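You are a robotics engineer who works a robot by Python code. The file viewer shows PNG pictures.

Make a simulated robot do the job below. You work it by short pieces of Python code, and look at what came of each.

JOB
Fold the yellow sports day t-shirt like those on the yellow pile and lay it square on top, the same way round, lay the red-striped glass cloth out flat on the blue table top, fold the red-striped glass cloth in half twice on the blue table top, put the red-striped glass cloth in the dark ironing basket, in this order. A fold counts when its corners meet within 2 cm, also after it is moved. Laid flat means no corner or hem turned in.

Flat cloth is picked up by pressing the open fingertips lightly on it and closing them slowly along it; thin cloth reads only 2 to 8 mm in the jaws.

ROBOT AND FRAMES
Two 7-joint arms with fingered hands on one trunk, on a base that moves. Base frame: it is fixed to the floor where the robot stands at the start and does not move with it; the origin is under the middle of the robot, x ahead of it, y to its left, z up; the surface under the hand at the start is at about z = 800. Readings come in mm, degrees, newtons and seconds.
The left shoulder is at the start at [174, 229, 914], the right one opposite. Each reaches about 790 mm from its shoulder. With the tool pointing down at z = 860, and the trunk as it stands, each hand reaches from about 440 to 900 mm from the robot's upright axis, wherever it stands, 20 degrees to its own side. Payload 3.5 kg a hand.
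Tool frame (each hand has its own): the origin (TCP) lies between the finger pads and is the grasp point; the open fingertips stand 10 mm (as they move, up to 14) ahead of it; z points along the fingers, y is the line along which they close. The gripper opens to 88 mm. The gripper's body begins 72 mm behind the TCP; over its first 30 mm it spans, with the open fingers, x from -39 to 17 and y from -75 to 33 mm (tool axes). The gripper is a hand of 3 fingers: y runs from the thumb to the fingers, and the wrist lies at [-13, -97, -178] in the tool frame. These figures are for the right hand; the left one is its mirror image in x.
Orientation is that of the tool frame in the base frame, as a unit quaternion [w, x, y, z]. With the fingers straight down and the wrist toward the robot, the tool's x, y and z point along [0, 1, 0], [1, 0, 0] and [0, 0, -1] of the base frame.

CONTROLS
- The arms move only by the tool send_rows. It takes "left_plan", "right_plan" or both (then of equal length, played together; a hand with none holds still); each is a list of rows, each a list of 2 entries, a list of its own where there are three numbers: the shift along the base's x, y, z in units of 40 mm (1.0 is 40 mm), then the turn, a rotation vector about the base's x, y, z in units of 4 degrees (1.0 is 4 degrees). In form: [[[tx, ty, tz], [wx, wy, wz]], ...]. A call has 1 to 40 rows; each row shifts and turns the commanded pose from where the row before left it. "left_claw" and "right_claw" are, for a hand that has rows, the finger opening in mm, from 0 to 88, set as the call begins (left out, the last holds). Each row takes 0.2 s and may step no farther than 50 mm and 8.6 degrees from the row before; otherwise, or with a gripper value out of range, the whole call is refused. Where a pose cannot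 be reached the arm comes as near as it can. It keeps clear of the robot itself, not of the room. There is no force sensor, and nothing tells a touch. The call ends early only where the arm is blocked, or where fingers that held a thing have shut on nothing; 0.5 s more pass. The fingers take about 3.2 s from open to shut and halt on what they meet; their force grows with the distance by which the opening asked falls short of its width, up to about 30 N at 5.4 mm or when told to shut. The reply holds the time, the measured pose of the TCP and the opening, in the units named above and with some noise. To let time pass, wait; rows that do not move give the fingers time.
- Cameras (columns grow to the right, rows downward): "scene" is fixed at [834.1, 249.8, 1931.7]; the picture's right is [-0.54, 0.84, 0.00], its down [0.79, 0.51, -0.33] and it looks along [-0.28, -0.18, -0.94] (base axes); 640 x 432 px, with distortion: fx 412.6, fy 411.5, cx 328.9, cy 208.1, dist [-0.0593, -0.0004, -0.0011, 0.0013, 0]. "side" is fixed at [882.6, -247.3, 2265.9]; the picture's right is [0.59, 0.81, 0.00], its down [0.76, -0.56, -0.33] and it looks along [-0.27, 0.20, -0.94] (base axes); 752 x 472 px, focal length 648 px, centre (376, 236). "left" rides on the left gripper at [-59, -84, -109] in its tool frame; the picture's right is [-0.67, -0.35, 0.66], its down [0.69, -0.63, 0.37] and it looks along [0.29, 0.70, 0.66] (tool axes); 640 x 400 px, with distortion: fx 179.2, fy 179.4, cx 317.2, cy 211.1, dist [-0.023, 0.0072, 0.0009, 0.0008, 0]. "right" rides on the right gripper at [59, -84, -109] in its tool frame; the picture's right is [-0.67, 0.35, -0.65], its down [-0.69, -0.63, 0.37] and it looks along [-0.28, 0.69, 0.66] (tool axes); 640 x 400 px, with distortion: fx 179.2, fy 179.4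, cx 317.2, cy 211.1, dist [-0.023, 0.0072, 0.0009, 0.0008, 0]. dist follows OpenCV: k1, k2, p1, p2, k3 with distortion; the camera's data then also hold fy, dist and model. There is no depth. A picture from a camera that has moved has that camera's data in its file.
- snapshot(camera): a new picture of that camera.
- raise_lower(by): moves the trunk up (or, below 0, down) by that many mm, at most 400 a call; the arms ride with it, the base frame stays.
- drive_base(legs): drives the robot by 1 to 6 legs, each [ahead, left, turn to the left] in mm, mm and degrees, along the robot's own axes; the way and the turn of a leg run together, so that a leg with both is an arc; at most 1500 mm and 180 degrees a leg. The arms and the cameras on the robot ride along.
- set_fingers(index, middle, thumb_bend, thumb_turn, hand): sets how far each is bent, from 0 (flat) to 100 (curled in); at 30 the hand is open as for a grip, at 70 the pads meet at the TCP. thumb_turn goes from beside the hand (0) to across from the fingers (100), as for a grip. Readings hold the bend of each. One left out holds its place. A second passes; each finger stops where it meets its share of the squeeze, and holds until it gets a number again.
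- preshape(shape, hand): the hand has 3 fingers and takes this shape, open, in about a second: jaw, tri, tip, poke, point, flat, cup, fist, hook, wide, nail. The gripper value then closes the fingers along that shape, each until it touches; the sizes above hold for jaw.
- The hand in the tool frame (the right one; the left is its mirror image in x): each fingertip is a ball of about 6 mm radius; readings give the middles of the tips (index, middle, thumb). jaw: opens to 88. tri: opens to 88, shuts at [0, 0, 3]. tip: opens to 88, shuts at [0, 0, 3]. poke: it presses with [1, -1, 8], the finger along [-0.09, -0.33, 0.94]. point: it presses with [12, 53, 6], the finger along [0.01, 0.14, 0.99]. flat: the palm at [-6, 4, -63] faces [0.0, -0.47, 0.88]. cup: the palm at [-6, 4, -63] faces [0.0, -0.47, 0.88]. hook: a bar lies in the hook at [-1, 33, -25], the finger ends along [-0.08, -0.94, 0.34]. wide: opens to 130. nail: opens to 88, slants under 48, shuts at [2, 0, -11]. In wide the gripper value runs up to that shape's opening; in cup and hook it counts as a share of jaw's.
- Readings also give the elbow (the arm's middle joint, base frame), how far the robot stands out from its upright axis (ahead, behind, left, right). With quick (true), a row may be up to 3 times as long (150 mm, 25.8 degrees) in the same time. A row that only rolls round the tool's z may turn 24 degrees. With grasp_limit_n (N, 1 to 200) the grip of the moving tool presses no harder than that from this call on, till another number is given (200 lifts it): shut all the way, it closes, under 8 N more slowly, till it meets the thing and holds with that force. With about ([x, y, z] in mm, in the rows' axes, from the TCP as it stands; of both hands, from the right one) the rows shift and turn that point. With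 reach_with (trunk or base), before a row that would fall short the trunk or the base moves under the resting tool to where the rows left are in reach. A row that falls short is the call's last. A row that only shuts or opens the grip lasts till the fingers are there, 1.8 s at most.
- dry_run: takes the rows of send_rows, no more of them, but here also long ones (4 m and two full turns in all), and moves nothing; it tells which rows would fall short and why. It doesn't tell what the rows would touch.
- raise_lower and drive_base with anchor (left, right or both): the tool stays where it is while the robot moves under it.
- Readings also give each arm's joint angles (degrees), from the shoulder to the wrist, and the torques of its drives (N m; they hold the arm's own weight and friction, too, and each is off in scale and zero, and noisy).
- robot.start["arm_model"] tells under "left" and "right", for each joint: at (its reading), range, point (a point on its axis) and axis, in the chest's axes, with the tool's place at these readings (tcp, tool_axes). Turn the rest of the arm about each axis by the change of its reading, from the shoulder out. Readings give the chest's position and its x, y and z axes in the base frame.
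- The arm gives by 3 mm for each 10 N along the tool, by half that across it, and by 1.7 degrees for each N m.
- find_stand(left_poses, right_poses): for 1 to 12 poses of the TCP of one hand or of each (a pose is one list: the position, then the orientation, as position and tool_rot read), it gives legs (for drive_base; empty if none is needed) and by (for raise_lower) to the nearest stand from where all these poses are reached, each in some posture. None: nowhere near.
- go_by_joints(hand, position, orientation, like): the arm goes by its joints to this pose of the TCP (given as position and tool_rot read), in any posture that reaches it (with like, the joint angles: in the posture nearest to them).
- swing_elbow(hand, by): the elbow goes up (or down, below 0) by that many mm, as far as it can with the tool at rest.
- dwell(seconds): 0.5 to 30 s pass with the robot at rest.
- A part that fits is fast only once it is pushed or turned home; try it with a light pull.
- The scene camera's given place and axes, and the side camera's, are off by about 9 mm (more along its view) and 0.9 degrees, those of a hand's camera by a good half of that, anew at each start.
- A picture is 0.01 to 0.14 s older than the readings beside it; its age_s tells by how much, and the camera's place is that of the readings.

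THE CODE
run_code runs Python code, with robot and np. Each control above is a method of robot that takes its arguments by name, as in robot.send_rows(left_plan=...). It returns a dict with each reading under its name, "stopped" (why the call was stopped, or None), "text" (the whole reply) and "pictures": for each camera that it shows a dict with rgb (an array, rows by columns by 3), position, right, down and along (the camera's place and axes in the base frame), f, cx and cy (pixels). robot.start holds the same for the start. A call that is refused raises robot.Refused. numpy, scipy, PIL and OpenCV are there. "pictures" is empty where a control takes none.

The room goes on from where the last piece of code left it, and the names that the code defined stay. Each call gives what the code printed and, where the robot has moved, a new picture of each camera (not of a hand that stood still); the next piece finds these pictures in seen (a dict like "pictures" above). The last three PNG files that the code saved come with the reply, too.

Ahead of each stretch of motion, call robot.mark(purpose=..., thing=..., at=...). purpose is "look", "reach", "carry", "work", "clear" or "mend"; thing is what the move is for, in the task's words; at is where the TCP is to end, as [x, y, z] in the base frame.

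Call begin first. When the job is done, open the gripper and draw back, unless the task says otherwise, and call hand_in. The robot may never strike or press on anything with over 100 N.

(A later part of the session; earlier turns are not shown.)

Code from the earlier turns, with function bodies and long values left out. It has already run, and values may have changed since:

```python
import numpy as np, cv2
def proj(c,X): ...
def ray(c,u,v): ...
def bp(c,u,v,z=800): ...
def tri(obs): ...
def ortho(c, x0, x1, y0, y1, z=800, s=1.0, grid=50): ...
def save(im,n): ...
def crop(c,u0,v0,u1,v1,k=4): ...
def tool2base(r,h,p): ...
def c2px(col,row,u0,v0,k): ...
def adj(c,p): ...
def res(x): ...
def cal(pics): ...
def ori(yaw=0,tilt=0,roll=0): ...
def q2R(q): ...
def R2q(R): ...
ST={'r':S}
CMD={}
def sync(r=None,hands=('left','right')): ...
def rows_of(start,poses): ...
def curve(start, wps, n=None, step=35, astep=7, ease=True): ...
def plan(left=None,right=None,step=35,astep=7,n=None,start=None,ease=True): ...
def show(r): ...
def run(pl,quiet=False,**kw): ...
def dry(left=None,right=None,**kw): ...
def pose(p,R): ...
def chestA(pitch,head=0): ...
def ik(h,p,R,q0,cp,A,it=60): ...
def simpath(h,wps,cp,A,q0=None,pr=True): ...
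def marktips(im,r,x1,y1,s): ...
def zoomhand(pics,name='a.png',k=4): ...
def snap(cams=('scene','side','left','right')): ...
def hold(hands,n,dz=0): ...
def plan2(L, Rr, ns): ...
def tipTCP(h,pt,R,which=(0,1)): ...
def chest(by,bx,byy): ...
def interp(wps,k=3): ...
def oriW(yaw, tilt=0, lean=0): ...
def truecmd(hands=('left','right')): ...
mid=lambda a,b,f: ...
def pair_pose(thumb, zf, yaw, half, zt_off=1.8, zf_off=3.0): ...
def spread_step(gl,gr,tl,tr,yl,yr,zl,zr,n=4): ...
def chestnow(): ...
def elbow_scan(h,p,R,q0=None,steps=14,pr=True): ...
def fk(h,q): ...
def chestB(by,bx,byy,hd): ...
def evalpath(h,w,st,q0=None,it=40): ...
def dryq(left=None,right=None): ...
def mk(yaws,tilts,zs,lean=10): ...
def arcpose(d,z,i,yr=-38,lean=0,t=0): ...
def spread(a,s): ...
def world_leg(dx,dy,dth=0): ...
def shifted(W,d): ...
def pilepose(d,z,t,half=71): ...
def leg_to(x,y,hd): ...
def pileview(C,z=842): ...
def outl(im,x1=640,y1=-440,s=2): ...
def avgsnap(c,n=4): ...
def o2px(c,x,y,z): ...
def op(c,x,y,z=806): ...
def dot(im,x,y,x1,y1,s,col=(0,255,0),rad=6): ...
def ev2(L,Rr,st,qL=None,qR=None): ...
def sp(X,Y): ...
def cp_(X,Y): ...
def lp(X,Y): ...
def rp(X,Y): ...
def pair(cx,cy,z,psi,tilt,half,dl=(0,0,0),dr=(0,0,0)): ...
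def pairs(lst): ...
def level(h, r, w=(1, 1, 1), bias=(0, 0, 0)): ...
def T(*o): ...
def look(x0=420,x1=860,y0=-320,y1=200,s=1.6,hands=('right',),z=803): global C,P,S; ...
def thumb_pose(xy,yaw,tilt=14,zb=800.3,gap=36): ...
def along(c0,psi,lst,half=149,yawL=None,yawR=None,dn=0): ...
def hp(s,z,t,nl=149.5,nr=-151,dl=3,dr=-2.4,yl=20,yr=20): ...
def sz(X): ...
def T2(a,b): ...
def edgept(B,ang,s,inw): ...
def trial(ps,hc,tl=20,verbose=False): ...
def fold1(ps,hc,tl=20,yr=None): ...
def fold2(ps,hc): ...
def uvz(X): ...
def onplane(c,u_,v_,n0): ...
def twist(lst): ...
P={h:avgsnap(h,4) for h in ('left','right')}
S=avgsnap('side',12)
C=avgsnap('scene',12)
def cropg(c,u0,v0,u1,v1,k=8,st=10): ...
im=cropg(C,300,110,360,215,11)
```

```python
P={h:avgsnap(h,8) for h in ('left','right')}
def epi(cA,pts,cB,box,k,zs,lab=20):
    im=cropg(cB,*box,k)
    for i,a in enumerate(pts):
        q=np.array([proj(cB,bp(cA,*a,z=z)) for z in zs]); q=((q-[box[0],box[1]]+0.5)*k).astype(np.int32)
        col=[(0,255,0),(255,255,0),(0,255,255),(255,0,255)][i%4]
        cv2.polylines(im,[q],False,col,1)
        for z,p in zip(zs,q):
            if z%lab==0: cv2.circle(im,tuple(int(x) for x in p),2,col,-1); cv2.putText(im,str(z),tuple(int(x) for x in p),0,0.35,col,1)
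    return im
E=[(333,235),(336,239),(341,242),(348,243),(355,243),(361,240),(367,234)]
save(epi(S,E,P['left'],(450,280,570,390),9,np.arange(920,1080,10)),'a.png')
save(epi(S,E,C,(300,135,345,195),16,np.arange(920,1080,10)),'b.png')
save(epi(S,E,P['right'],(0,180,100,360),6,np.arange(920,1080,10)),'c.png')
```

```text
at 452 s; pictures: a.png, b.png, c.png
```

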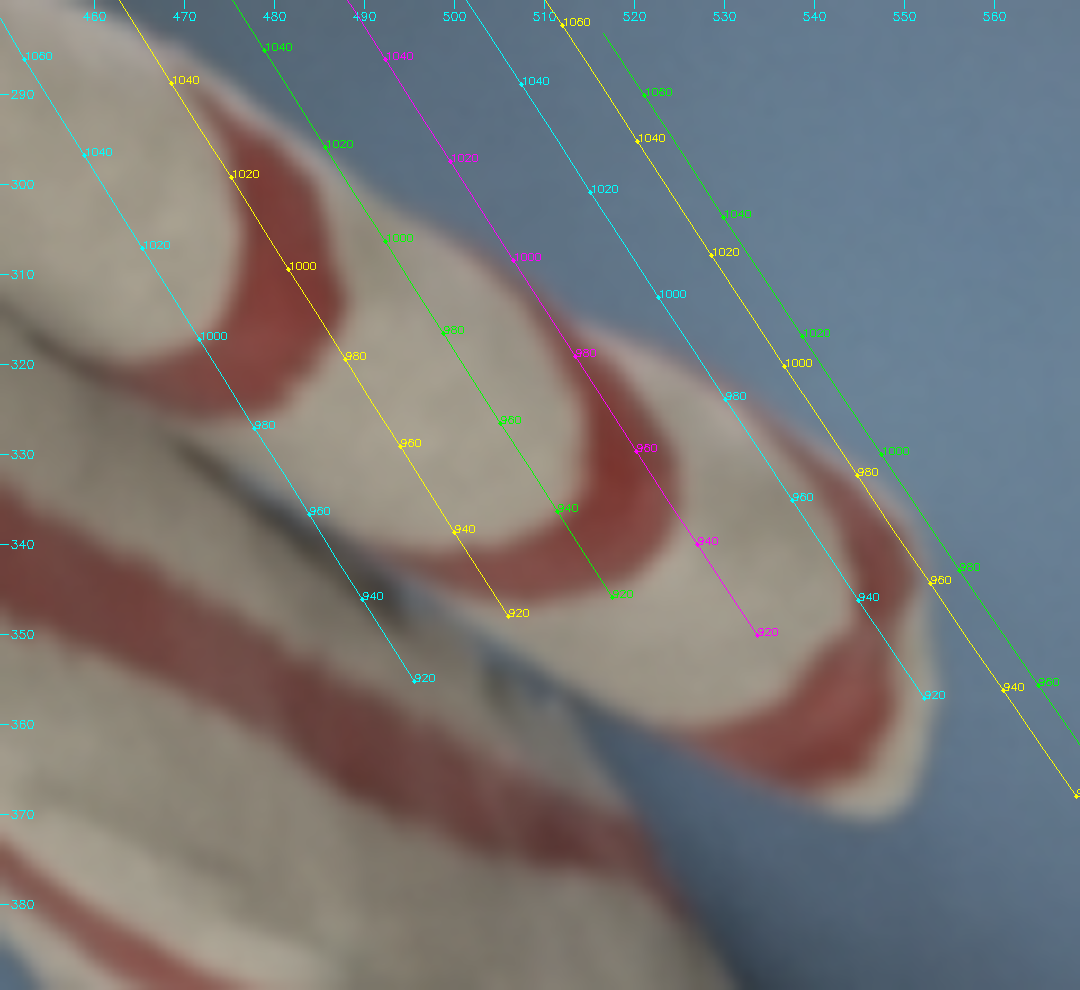

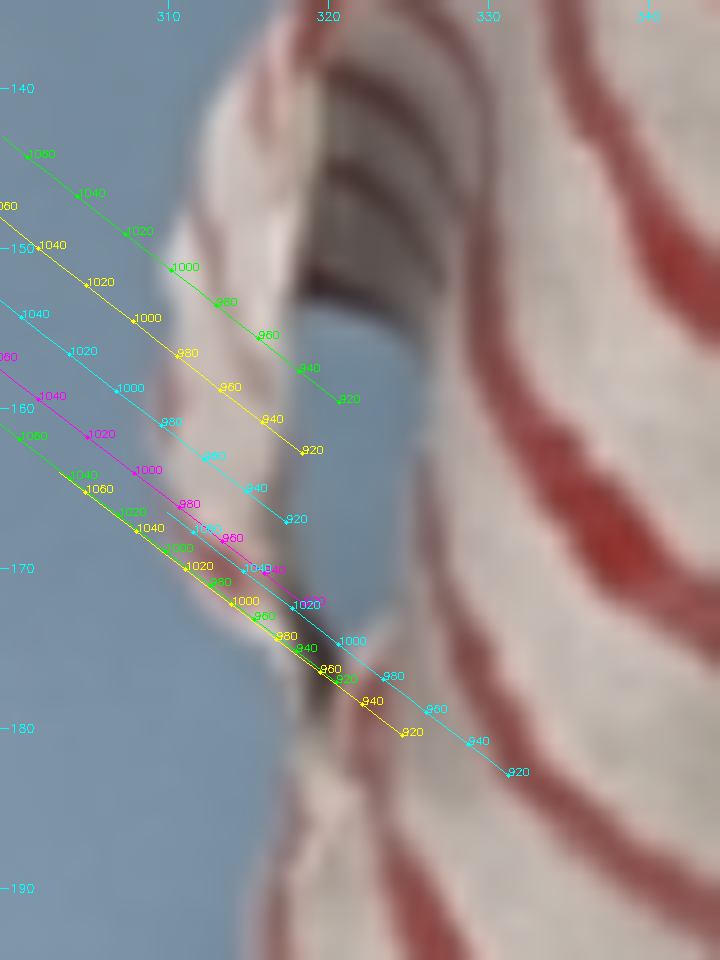

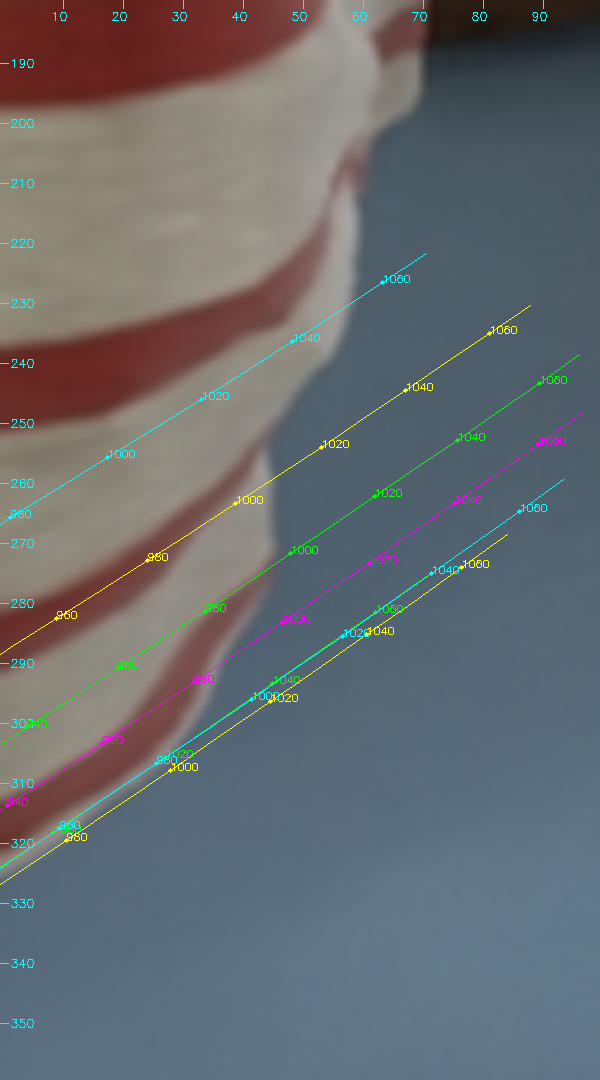

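```python
for a,z in zip(E,(968,973,980,984,993,1000,1005)): print(a,bp(S,*a,z=z).round(0))
for a in [(552,340),(553,350),(553,358),(551,367),(546,370),(538,367),(527,362)]:
    print('left',a,[ (z,bp(P['left'],*a,z=z)[:2].round(0).tolist(),proj(C,bp(P['left'],*a,z=z)).round(1).tolist(),float(np.linalg.norm(bp(P['left'],*a,z=z)-CMD['left'][0]).round())) for z in (940,955,970)])
for a in [(319,153.3),(322,153.7),(326,156)]:
    print('scene',a,[(z,bp(C,*a,z=z)[:2].round(0).tolist(),proj(P['left'],bp(C,*a,z=z)).round(0).tolist()) for z in (930,945,960)])
save(cropg(P['left'],400,280,600,400,6),'a.png')
```

```text
(333, 235) [449. -61. 968.]
(336, 239) [462. -62. 973.]
(341, 242) [476. -58. 980.]
(348, 243) [487. -48. 984.]
(355, 243) [499. -38. 993.]
(361, 240) [ 503.  -25. 1000.]
(367, 234) [ 501.   -9. 1005.]
left (552, 340) [(940, [466.0, -64.0], [310.6, 164.0], 356.0), (955, [462.0, -63.0], [311.3, 160.6], 341.0), (970, [459.0, -62.0], [312.1, 157.0], 326.0)]
left (553, 350) [(940, [458.0, -56.0], [314.9, 163.1], 354.0), (955, [454.0, -55.0], [315.5, 159.6], 340.0), (970, [451.0, -55.0], [316.1, 156.2], 325.0)]
left (553, 358) [(940, [451.0, -49.0], [318.3, 162.5], 353.0), (955, [448.0, -49.0], [318.9, 159.1], 339.0), (970, [445.0, -48.0], [319.4, 155.6], 324.0)]
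left (551, 367) [(940, [445.0, -39.0], [322.6, 162.4], 352.0), (955, [442.0, -40.0], [323.0, 159.0], 337.0), (970, [439.0, -40.0], [323.5, 155.5], 323.0)]
left (546, 370) [(940, [444.0, -33.0], [325.0, 163.3], 351.0), (955, [441.0, -33.0], [325.3, 159.9], 336.0), (970, [438.0, -33.0], [325.7, 156.3], 322.0)]
left (538, 367) [(940, [448.0, -28.0], [325.6, 165.3], 350.0), (955, [445.0, -29.0], [326.0, 161.8], 335.0), (970, [442.0, -29.0], [326.3, 158.3], 321.0)]
left (527, 362) [(940, [455.0, -22.0], [326.1, 168.4], 348.0), (955, [451.0, -23.0], [326.5, 164.8], 334.0), (970, [448.0, -23.0], [326.9, 161.2], 320.0)]
scene (319, 153.3) [(930, [423.0, -65.0], [607.0, 389.0]), (945, [430.0, -61.0], [590.0, 378.0]), (960, [436.0, -56.0], [574.0, 368.0])]
scene (322, 153.7) [(930, [420.0, -58.0], [604.0, 395.0]), (945, [426.0, -53.0], [586.0, 384.0]), (960, [432.0, -49.0], [570.0, 374.0])]
scene (326, 156) [(930, [420.0, -45.0], [588.0, 398.0]), (945, [426.0, -41.0], [572.0, 387.0]), (960, [432.0, -36.0], [557.0, 378.0])]
at 452 s; pictures: a.png
```

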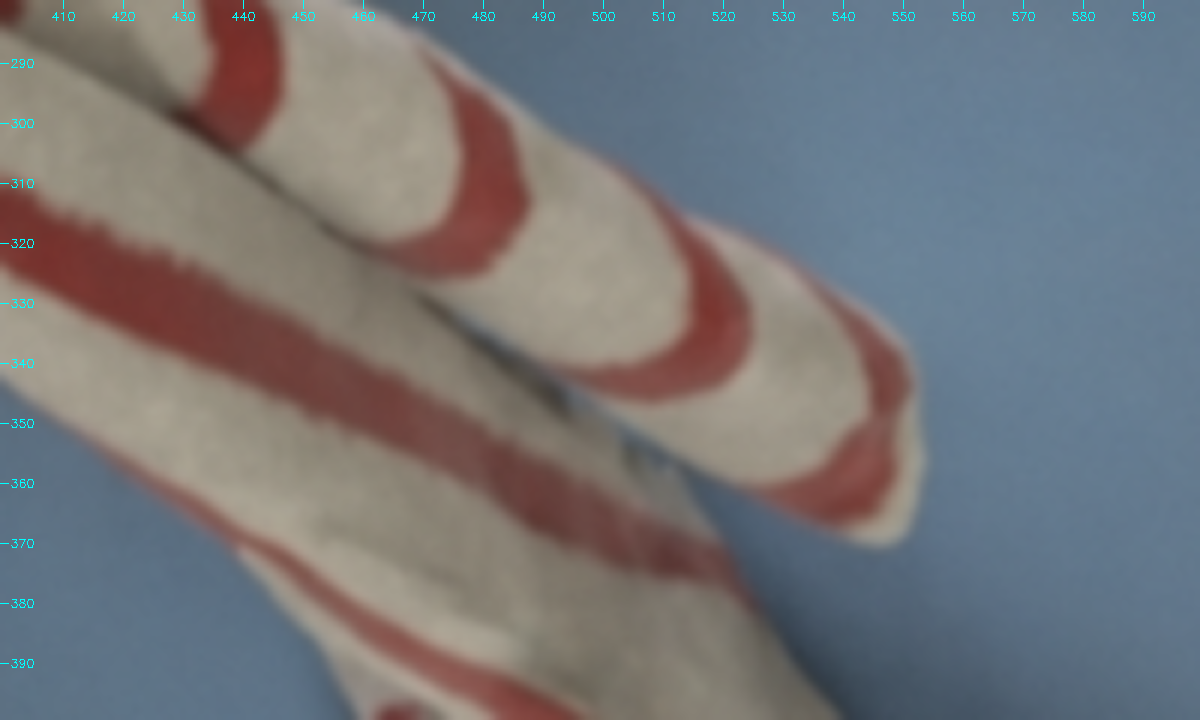

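```python
Rg=ori(-12,10,75); print(Rg.as_matrix().round(2))
G=np.array([462,-42,994.]); pre=G-70*Rg.apply([0,0,1])
print(pre)
print(dryq(right=[((480,-205,1150),ori(-4,16,40)),(pre,Rg),(G,Rg),((480,-120,1060),ori(-4,14,55)),((500,-250,1162),ori(4,20,10))]))
```

```text
[[-0.11  0.96  0.24]
 [ 0.29 -0.2   0.94]
 [ 0.95  0.17 -0.25]]
[ 444.86479765 -107.48316317 1011.84209016]
right hand would fall short: row 2, 3, 4 (row 2: joint 4 at its end (1 is at the shoulder); short by 65.0 mm and 13.0 degrees; another posture of the
at 452 s; pictures: scene, side
```

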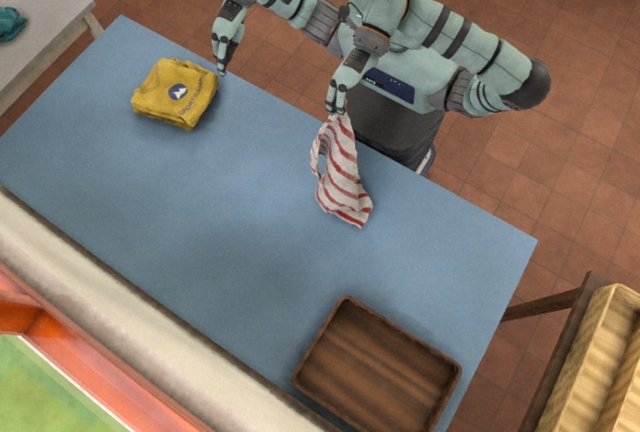

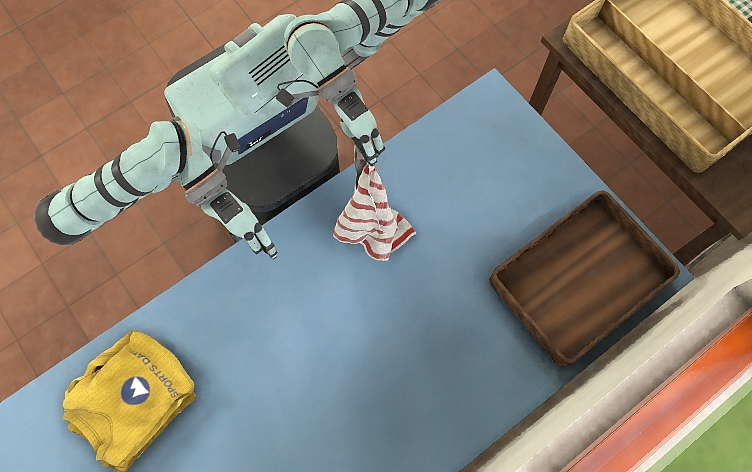

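```python
def dq(left=None,right=None,n=400):
    a={}
    for h,w in (('left',left),('right',right)):
        if w: a[h+'_plan']=rows_of(CMD[h],[(np.array(p,float),R) for p,R in w])
    t=robot.dry_run(**a)['text']
    return ' | '.join(l[:n] for l in t.split('\n') if 'fingertips' not in l)
am=robot.start['arm_model']['right']; 
for j in (am['joints'] if 'joints' in am else am): print(j if not isinstance(j,str) else (j,am[j]))
for yaw,tilt,roll in [(0,0,75),(0,0,55),(0,-10,45),(10,0,60),(0,0,40),(0,-20,60),(15,-10,60),(0,-30,70)]:
    Rg=ori(yaw,tilt,roll); pre=G-50*Rg.apply([0,0,1])
    print((yaw,tilt,roll),(G+Rg.apply([-13,-97,-178])).round(0),dq(right=[((490,-205,1150),ori(yaw/2,10,roll/2)),(pre,Rg),(G,Rg)],n=130))
```

```text
('at', [157.83, 78.91, -67.77, 112.43, -125.57, 133.57, -159.71])
('range', [[-66.0, 170.0], [-23.0, 147.0], [-147.0, 147.0], [2.0, 144.0], [-164.0, 164.0], [-164.0, 164.0], [-172.0, 172.0]])
('point', [[35.2, -173.3, -0.5], [42.5, -229.4, 36.2], [58.4, -293.7, 97.6], [94.0, -424.0, 262.0], [88.1, -352.7, 326.0], [66.8, -177.0, 406.3], [117.2, -177.1, 384.3]])
('axis', [[-0.0013, -0.9554, 0.2953], [0.9279, -0.1113, -0.3559], [0.1754, -0.7119, 0.68], [-0.9834, -0.1594, 0.0869], [-0.11, 0.9039, 0.4134], [0.3386, 0.812, -0.4754], [0.9165, -0.0004, -0.4001]])
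('slides', [False, False, False, False, False, False, False])
('tcp', [238.5, -164.4, 299.0])
('tool_axes', [[0.0004, 1.0, -0.0001], [0.8711, -0.0003, 0.4911], [0.4911, -0.0003, -0.8711]])
(0, 0, 75) [ 365. -217. 1028.] every row is in reach
(0, 0, 55) [ 365. -195. 1085.] every row is in reach
(0, -10, 45) [ 387. -177. 1126.] every row is in reach
(10, 0, 60) [ 394. -217. 1072.] every row is in reach
(0, 0, 40) [ 365. -166. 1122.] every row is in reach
(0, -20, 60) [ 397. -203. 1100.] every row is in reach
(15, -10, 60) [ 424. -218. 1087.] every row is in reach
(0, -30, 70) [ 402. -214. 1085.] every row is in reach
at 452 s; pictures: scene, side
```

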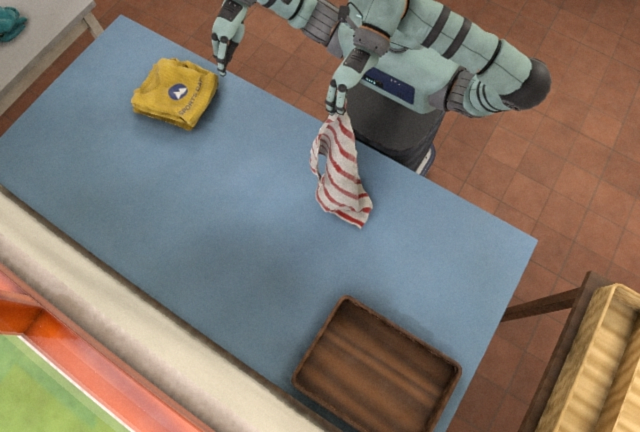

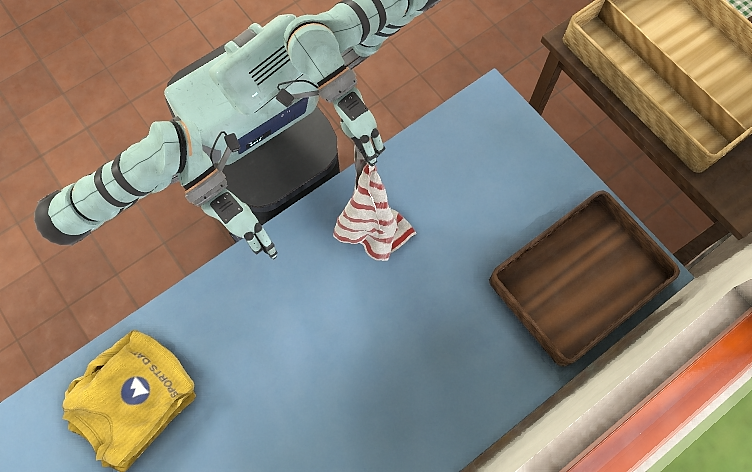

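```python
Rg=ori(-4,2,72); G=np.array([463,-42,994.]); pre=G-50*Rg.apply([0,0,1])
W=[((488,-195,1140),ori(0,12,36)),(pre+[4,-25,22],ori(-3,3,67)),(pre,Rg)]
print(dq(right=W+[(G,Rg)]))
robot.mark(purpose='mend',thing='red-striped glass cloth (regrip its free side)',at=G.tolist())
r=run(plan2(None,W,[5,5,3]),right_claw=80)
P=snap(('left','right')); S=avgsnap('side',4); C=avgsnap('scene',4)
save(crop(P['right'],100,0,500,400,2),'a.png'); save(cropg(P['left'],400,240,640,400,4),'b.png'); save(cropg(S,280,150,420,280,7),'c.png')
```

```text
right hand would fall short: row 3, 4 (row 3: joint 4 at its end (1 is at the shoulder); short by 23.0 mm and 4.0 degrees; another posture of the arm reaches the last pose; with reach_with the robot looks for a place from which the rows are in reach)
t 455.1 stopped: None base [10.2, -25.7, 0.3] chest [72.4, -22.5, 1032.6]
  left [476.6, 21.9, 1285.5] cmd [ 477.8   21.4 1285. ] gap 0.0 tips [[-5.4, 8.9, 2.6], [8.6, -6.5, -0.7], [-3.9, -1.6, 2.7]] J [167.0, 55.0, -86.4, 93.0, 129.5, -114.1, 111.7] T [7.22, 1.08, 3.1, -4.1, -0.58, -0.11, 0.03]
  right [463.8, -109.3, 1026.1] cmd [ 459.1  -89.4 1009.4] gap 78.8 tips [[5.3, 46.5, 2.9], [-9.1, 46.3, 3.5], [0.0, -45.8, 1.8]] J [46.6, 50.0, 0.3, 144.4, -143.0, 81.5, -105.4] T [6.92, 4.81, 3.94, 0.46, -0.14, -0.56, 0.0]
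at 456 s; pictures: scene, right, side, a.png, b.png, c.png
```

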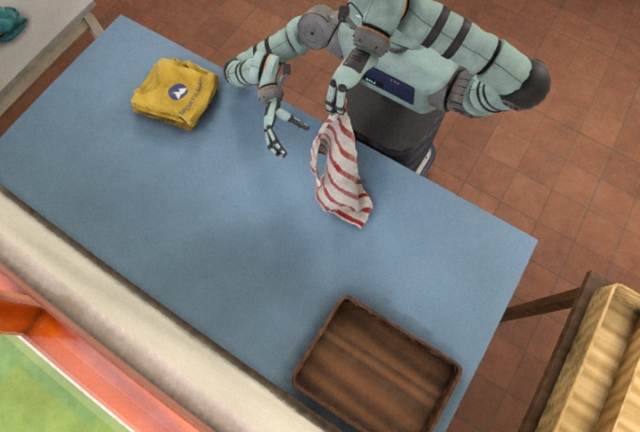

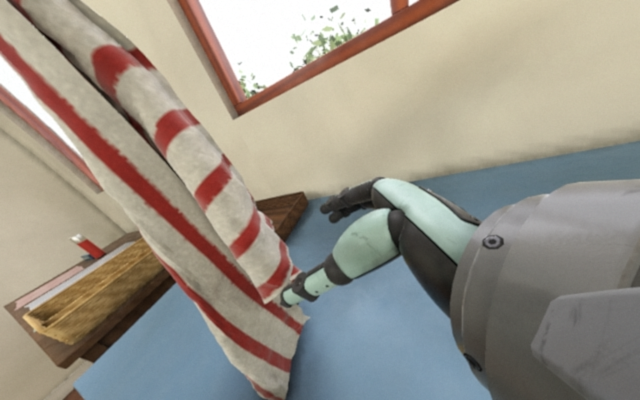

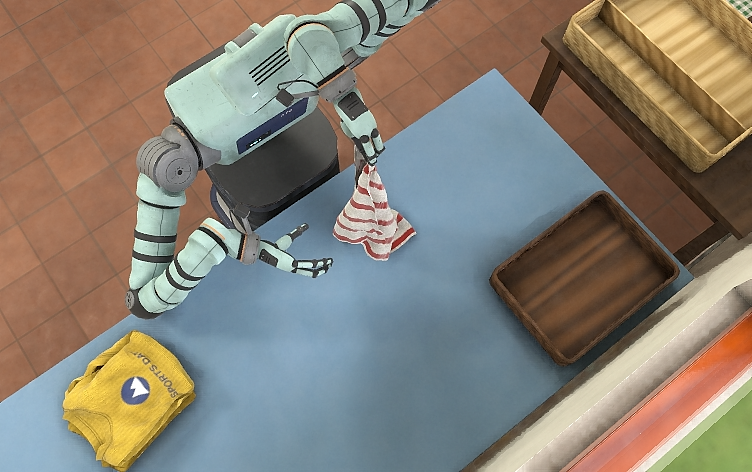

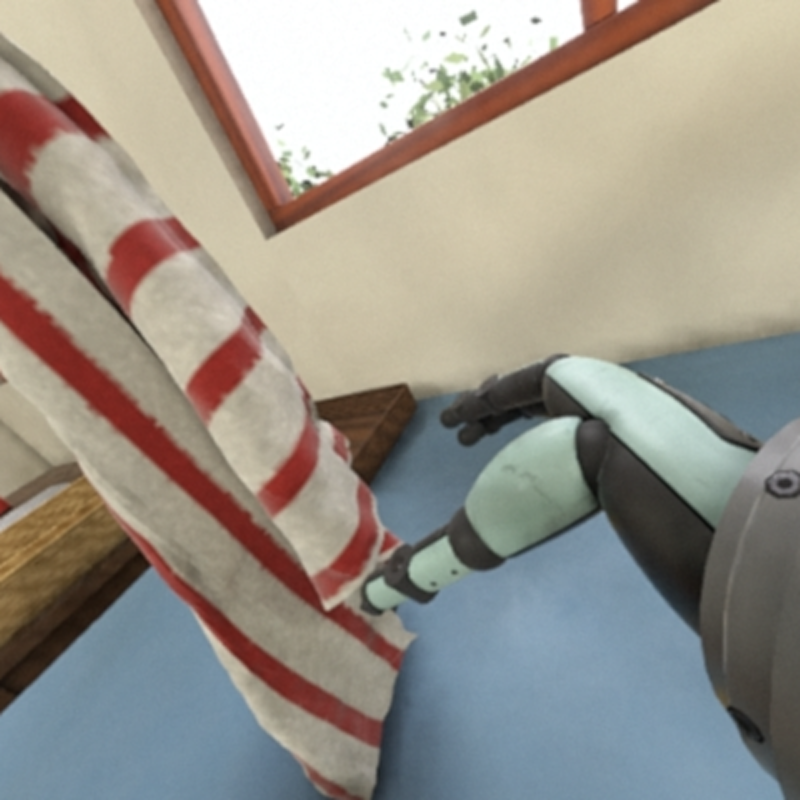

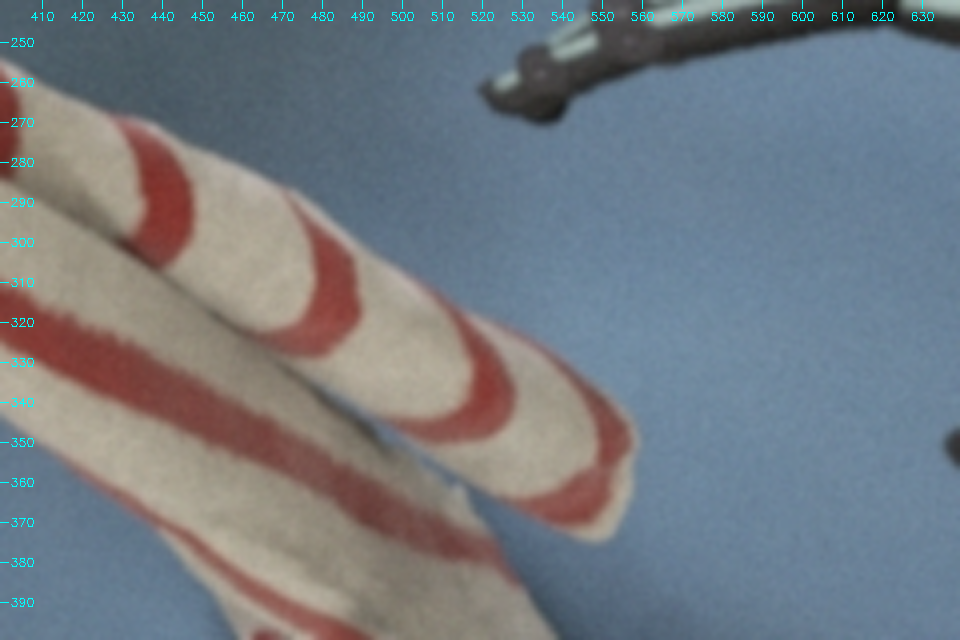

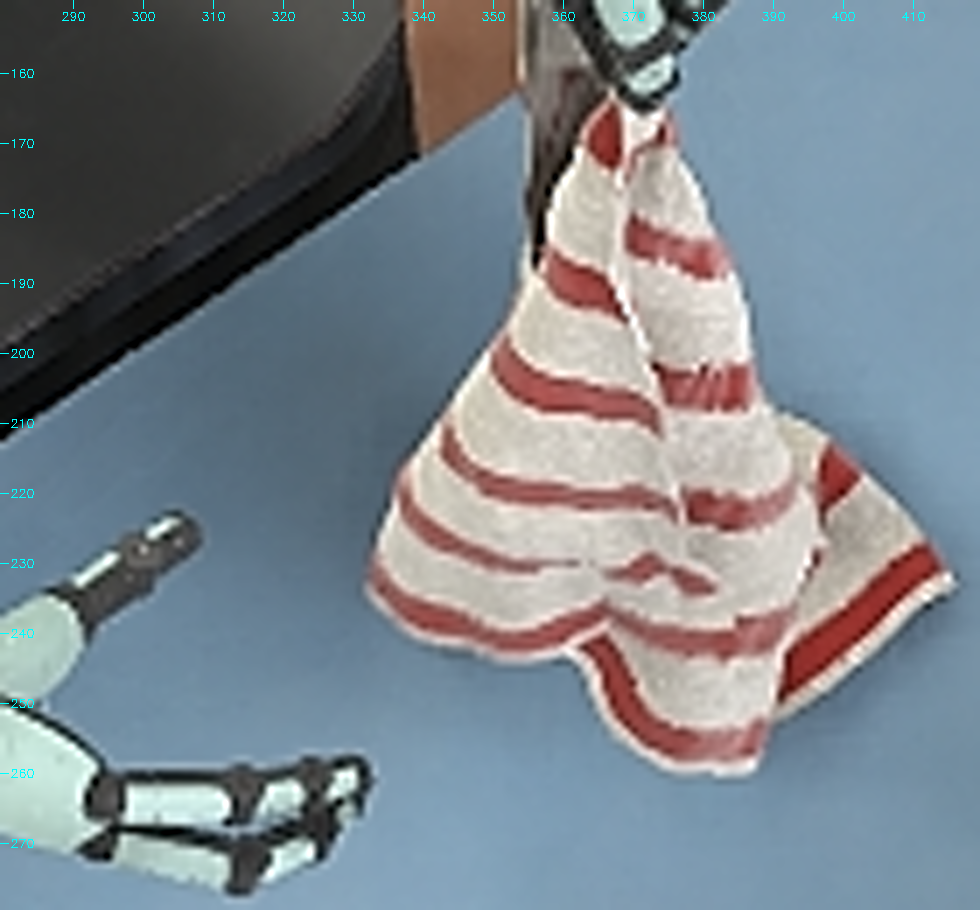

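```python
print(ST['r']['text'])
sync(ST['r'],('right',)); truecmd(('right',))
print(CMD['right'][1].as_matrix().round(2))
for yaw,tilt,roll in [(0,0,72),(0,0,60),(3,-3,65),(5,-5,65),(0,-5,60),(0,0,55),(8,0,65)]:
    Rg=ori(yaw,tilt,roll); pre=G-35*Rg.apply([0,0,1])
    print((yaw,tilt,roll),dq(right=[(pre,Rg),(G,Rg)],n=130))
print(tri([(P['right'],263,304),(P['left'],549,375)]), tri([(P['right'],263,304),(S,332,234)]))
```

```text
time: 455.1
left_position: [476.6, 21.9, 1285.5]
left_tool_rot: [0.132, 0.671, 0.716, 0.139]
left_finger_gap: 0.0
left_shape: jaw
left_bend: [69.0, 74.0, 74.0, 100.0]
left_fingertips: [[-5.4, 8.9, 2.6], [8.6, -6.5, -0.7], [-3.9, -1.6, 2.7]]
left_joint angles: [167.0, 55.0, -86.4, 93.0, 129.5, -114.1, 111.7]
left_joint torques: [7.22, 1.08, 3.1, -4.1, -0.58, -0.11, 0.03]
left_elbow: [258.0, 289.0, 1315.0]
right_position: [463.8, -109.3, 1026.1]
right_tool_rot: [-0.368, 0.594, 0.58, 0.419]
right_finger_gap: 78.8
right_shape: jaw
right_bend: [34.0, 34.0, 34.0, 98.0]
right_fingertips: [[5.3, 46.5, 2.9], [-9.1, 46.3, 3.5], [0.0, -45.8, 1.8]]
right_joint angles: [46.6, 50.0, 0.3, 144.4, -143.0, 81.5, -105.4]
right_joint torques: [6.92, 4.81, 3.94, 0.46, -0.14, -0.56, 0.0]
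right_elbow: [291.0, -461.0, 871.0]
right hand out of reach, approached as far as the arm can: row 11 (row 11: joint 4 at its end (1 is at the shoulder); short by 7.0 mm and 1.0 degrees)
right joints allow a turn about the tool's z of: [260.0, -50.0]
trunk travel left (down, up): [-120.0, 334.0]
robot x, y, heading: [10.2, -25.7, 0.3]
stands out: [510.0, 240.0, 370.0, 510.0]
chest position: [72.4, -22.5, 1032.6]
chest axes: [[0.9561, 0.0032, -0.2929], [-0.0031, 1.0, 0.0008], [0.2929, 0.0002, 0.9562]]
right true cmd [ 463.5 -108.5 1026.1] mine [ 463.8 -109.3 1026.1]
[[-0.02  1.    0.07]
 [ 0.38 -0.06  0.92]
 [ 0.92  0.05 -0.38]]
(0, 0, 72) every row is in reach
(0, 0, 60) every row is in reach
(3, -3, 65) every row is in reach
(5, -5, 65) every row is in reach
(0, -5, 60) every row is in reach
(0, 0, 55) every row is in reach
(8, 0, 65) every row is in reach
(array([434.23862896, -32.51105577, 971.32770772]), [0.46752686919206826, 0.46752686919191727]) (array([438.65477598, -53.8945366 , 979.59787662]), [13.46995868194302, 13.469958681943014])
at 456 s; pictures: scene, side
```

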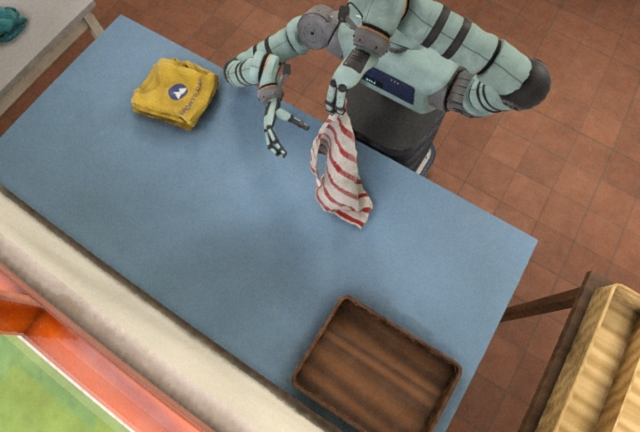

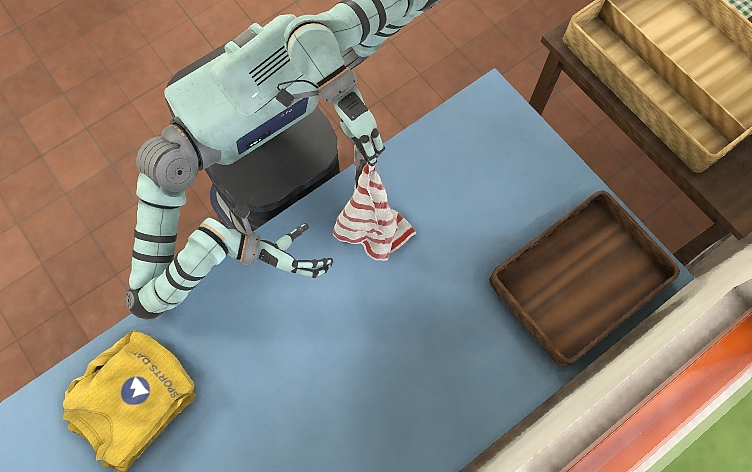

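```python
r=robot.swing_elbow(hand='right',by=170); ST['r']=r
print(r['stopped'],r['right_elbow'],r['right_position'],r['right_joint angles'])
truecmd(('right',))
for yaw,tilt,roll in [(0,2,68),(0,0,60),(-4,2,68)]:
    Rg=ori(yaw,tilt,roll); pre=G-35*Rg.apply([0,0,1])
    print((yaw,tilt,roll),dq(right=[(pre,Rg),(G,Rg),((480,-120,1060),ori(0,10,50)),((500,-250,1162),ori(4,20,15))],n=130))
P=snap(('left','right')); S=avgsnap('side',4); C=avgsnap('scene',4)
save(cropg(P['right'],200,200,340,340,6),'a.png')
```

```text
None [275.0, -503.0, 926.0] [463.9, -108.9, 1026.1] [47.4, 64.0, -5.8, 144.4, -137.8, 65.8, -91.9]
right true cmd [ 463.5 -108.5 1026.1] mine [ 463.5 -108.5 1026.1]
(0, 2, 68) every row is in reach
(0, 0, 60) every row is in reach
(-4, 2, 68) right hand would fall short: row 1 (row 1: joint 4 at its end (1 is at the shoulder); short by 30.0 mm and 1.0 degrees; another po
at 457 s; pictures: scene, side, a.png
```

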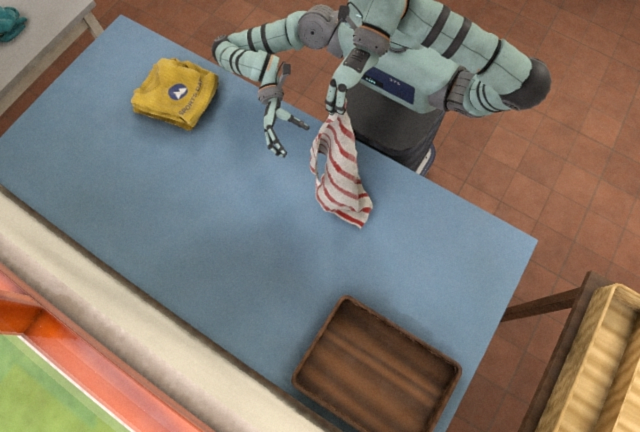

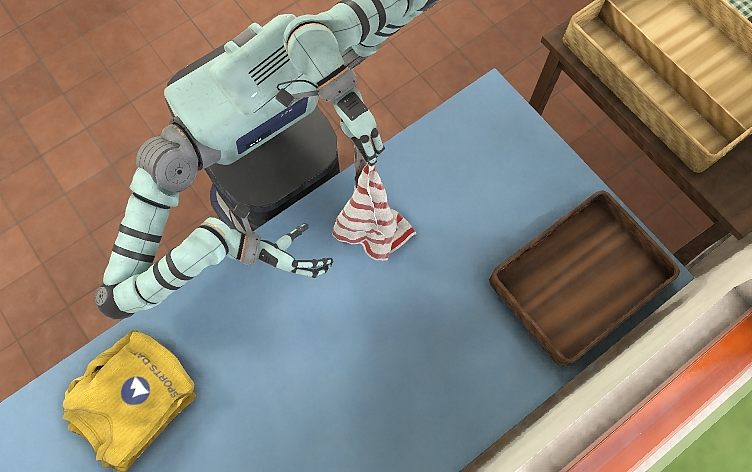

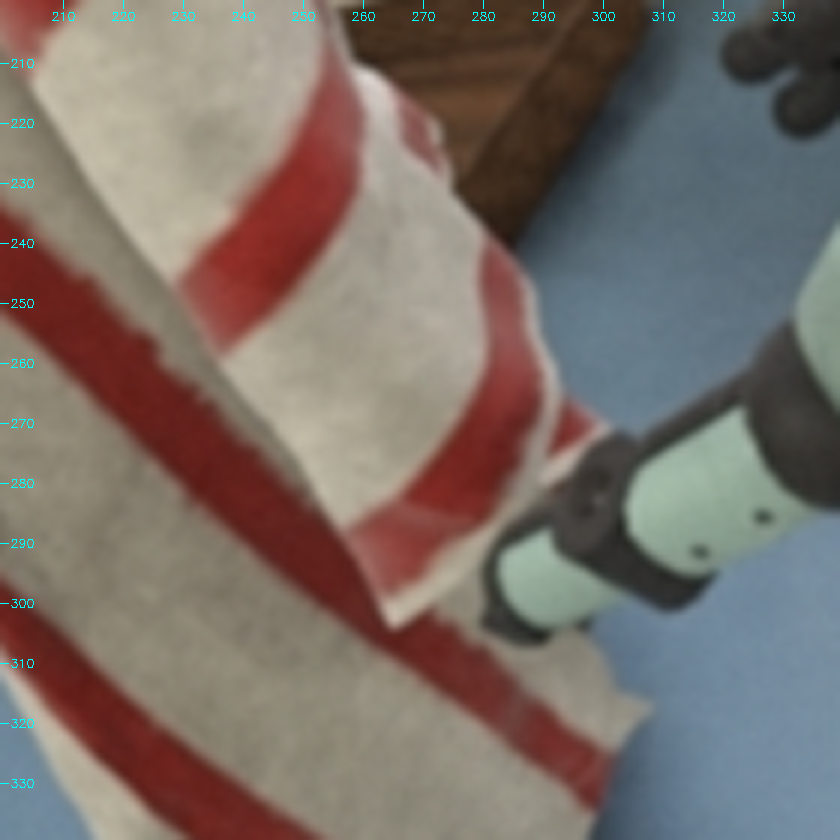

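```python
Rg=ori(1,0,62); G=np.array([462,-42,992.]); pre=G-35*Rg.apply([0,0,1])
W=[(pre,Rg),(G,Rg)]
d=dq(right=W); print(d)
if 'every row' in d:
    r=run(plan2(None,W,[3,3])); print(r['right_elbow'])
    P=snap(('left','right')); S=avgsnap('side',4); C=avgsnap('scene',4)
    save(cropg(P['right'],220,150,400,350,5),'a.png'); save(cropg(P['left'],440,260,640,400,5),'b.png'); save(cropg(S,290,180,400,280,8),'c.png')
```

```text
every row is in reach
t 458.7 stopped: None base [10.3, -25.7, 0.3] chest [72.9, -22.3, 1032.8]
  left [476.9, 22.2, 1285.3] cmd [ 477.8   21.4 1285. ] gap 0.0 tips [[-5.4, 8.9, 2.6], [8.6, -6.5, -0.7], [-3.9, -1.6, 2.7]] J [167.0, 55.0, -86.4, 93.1, 129.5, -114.1, 111.7] T [7.6, 1.92, 3.14, -3.75, -0.51, -0.16, 0.06]
  right [462.3, -41.2, 992.6] cmd [462. -42. 992.] gap 78.8 tips [[5.3, 46.5, 2.9], [-9.1, 46.3, 3.5], [0.0, -45.8, 1.8]] J [62.0, 56.5, -26.1, 142.1, -149.6, 73.2, -89.4] T [7.37, 3.99, 6.03, 0.53, -0.19, -0.47, -0.04]
[334.0, -458.0, 931.0]
at 459 s; pictures: scene, right, side, a.png, b.png, c.png
```

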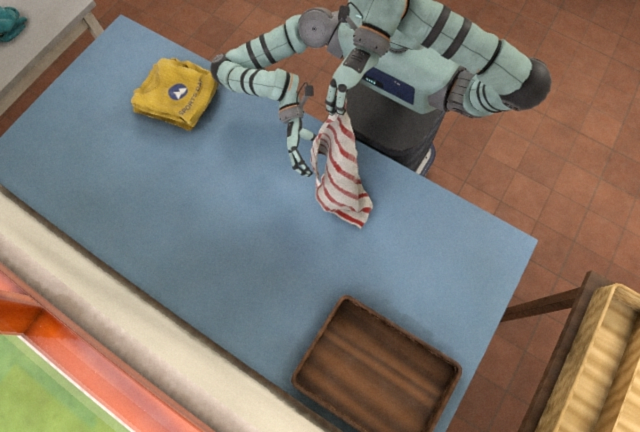

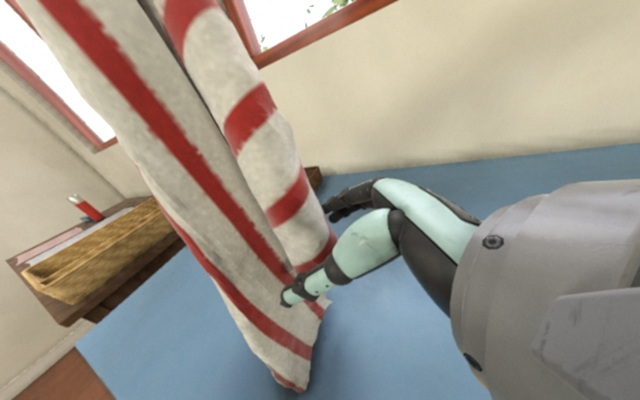

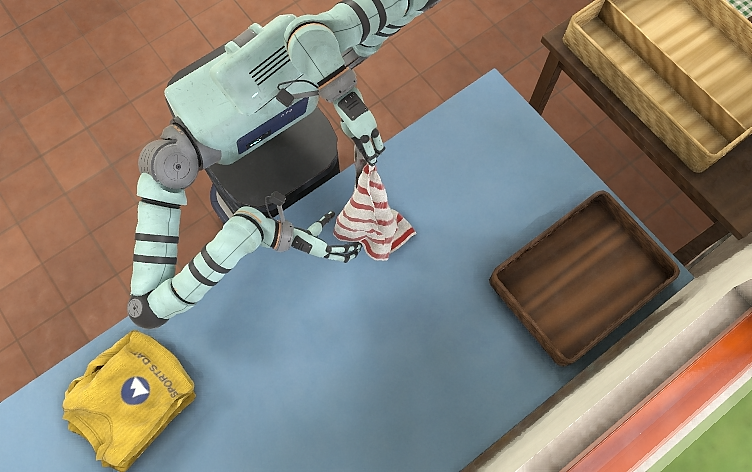

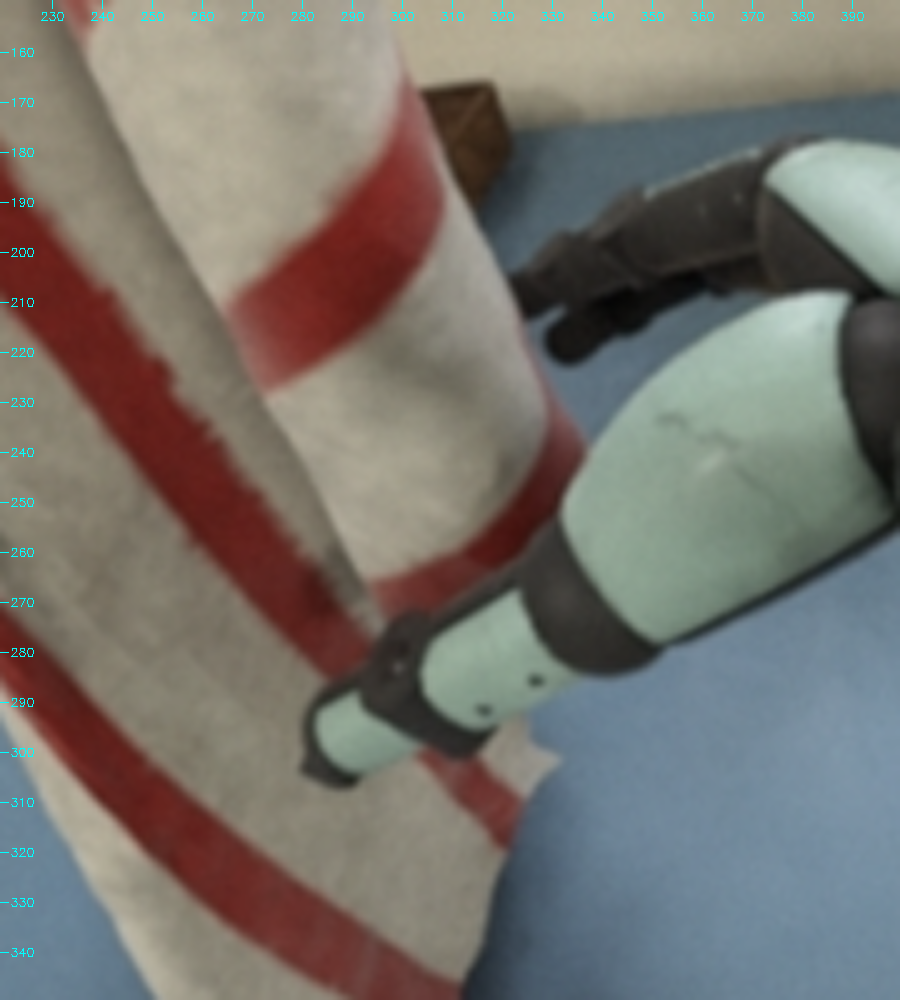

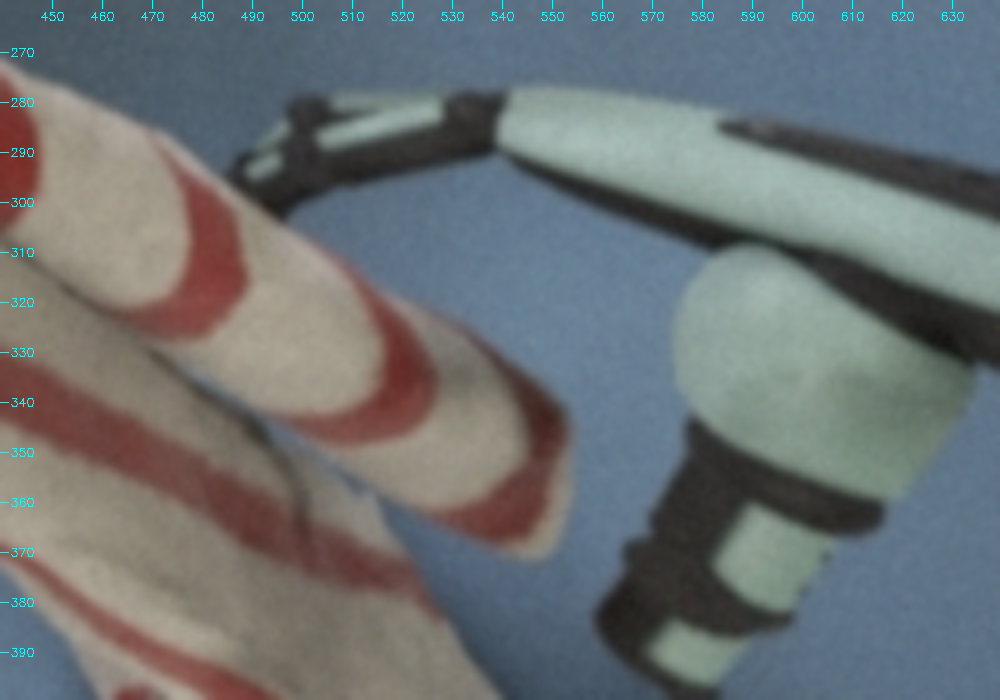

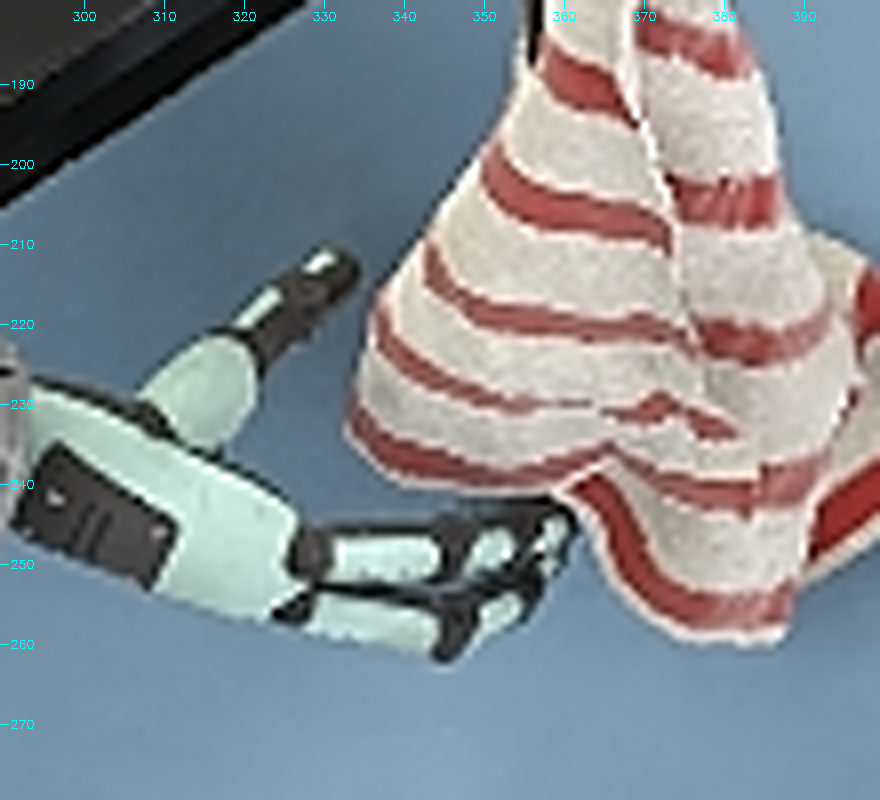

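```python
G2=G+[1,2,7]
pl={'right':[(G+(G2-G)*min(1,(i+1)/2),Rg) for i in range(17)]}
r=run(pl,right_claw=0)
P=snap(('left','right')); S=avgsnap('side',4); C=avgsnap('scene',4)
save(cropg(P['right'],220,150,400,350,5),'a.png'); save(cropg(P['left'],440,260,640,400,5),'b.png'); save(cropg(S,290,180,400,280,8),'c.png')
```

```text
t 462.2 stopped: None base [10.3, -25.7, 0.3] chest [72.9, -22.2, 1032.8]
  left [477.0, 22.3, 1285.3] cmd [ 477.8   21.4 1285. ] gap 0.0 tips [[-5.4, 8.9, 2.6], [8.6, -6.5, -0.7], [-3.9, -1.6, 2.7]] J [167.0, 55.0, -86.4, 93.1, 129.5, -114.1, 111.7] T [7.72, 1.54, 3.08, -3.83, -0.51, -0.17, 0.07]
  right [463.6, -40.1, 999.4] cmd [463. -40. 999.] gap 0.0 tips [[6.7, 0.7, 3.2], [-9.8, -0.7, 3.1], [0.3, -7.7, 3.0]] J [63.4, 56.5, -26.0, 141.6, -148.8, 73.9, -89.4] T [7.6, 3.69, 5.6, 0.41, -0.26, -0.45, -0.02]
at 463 s; pictures: scene, right, side, a.png, b.png, c.png
```

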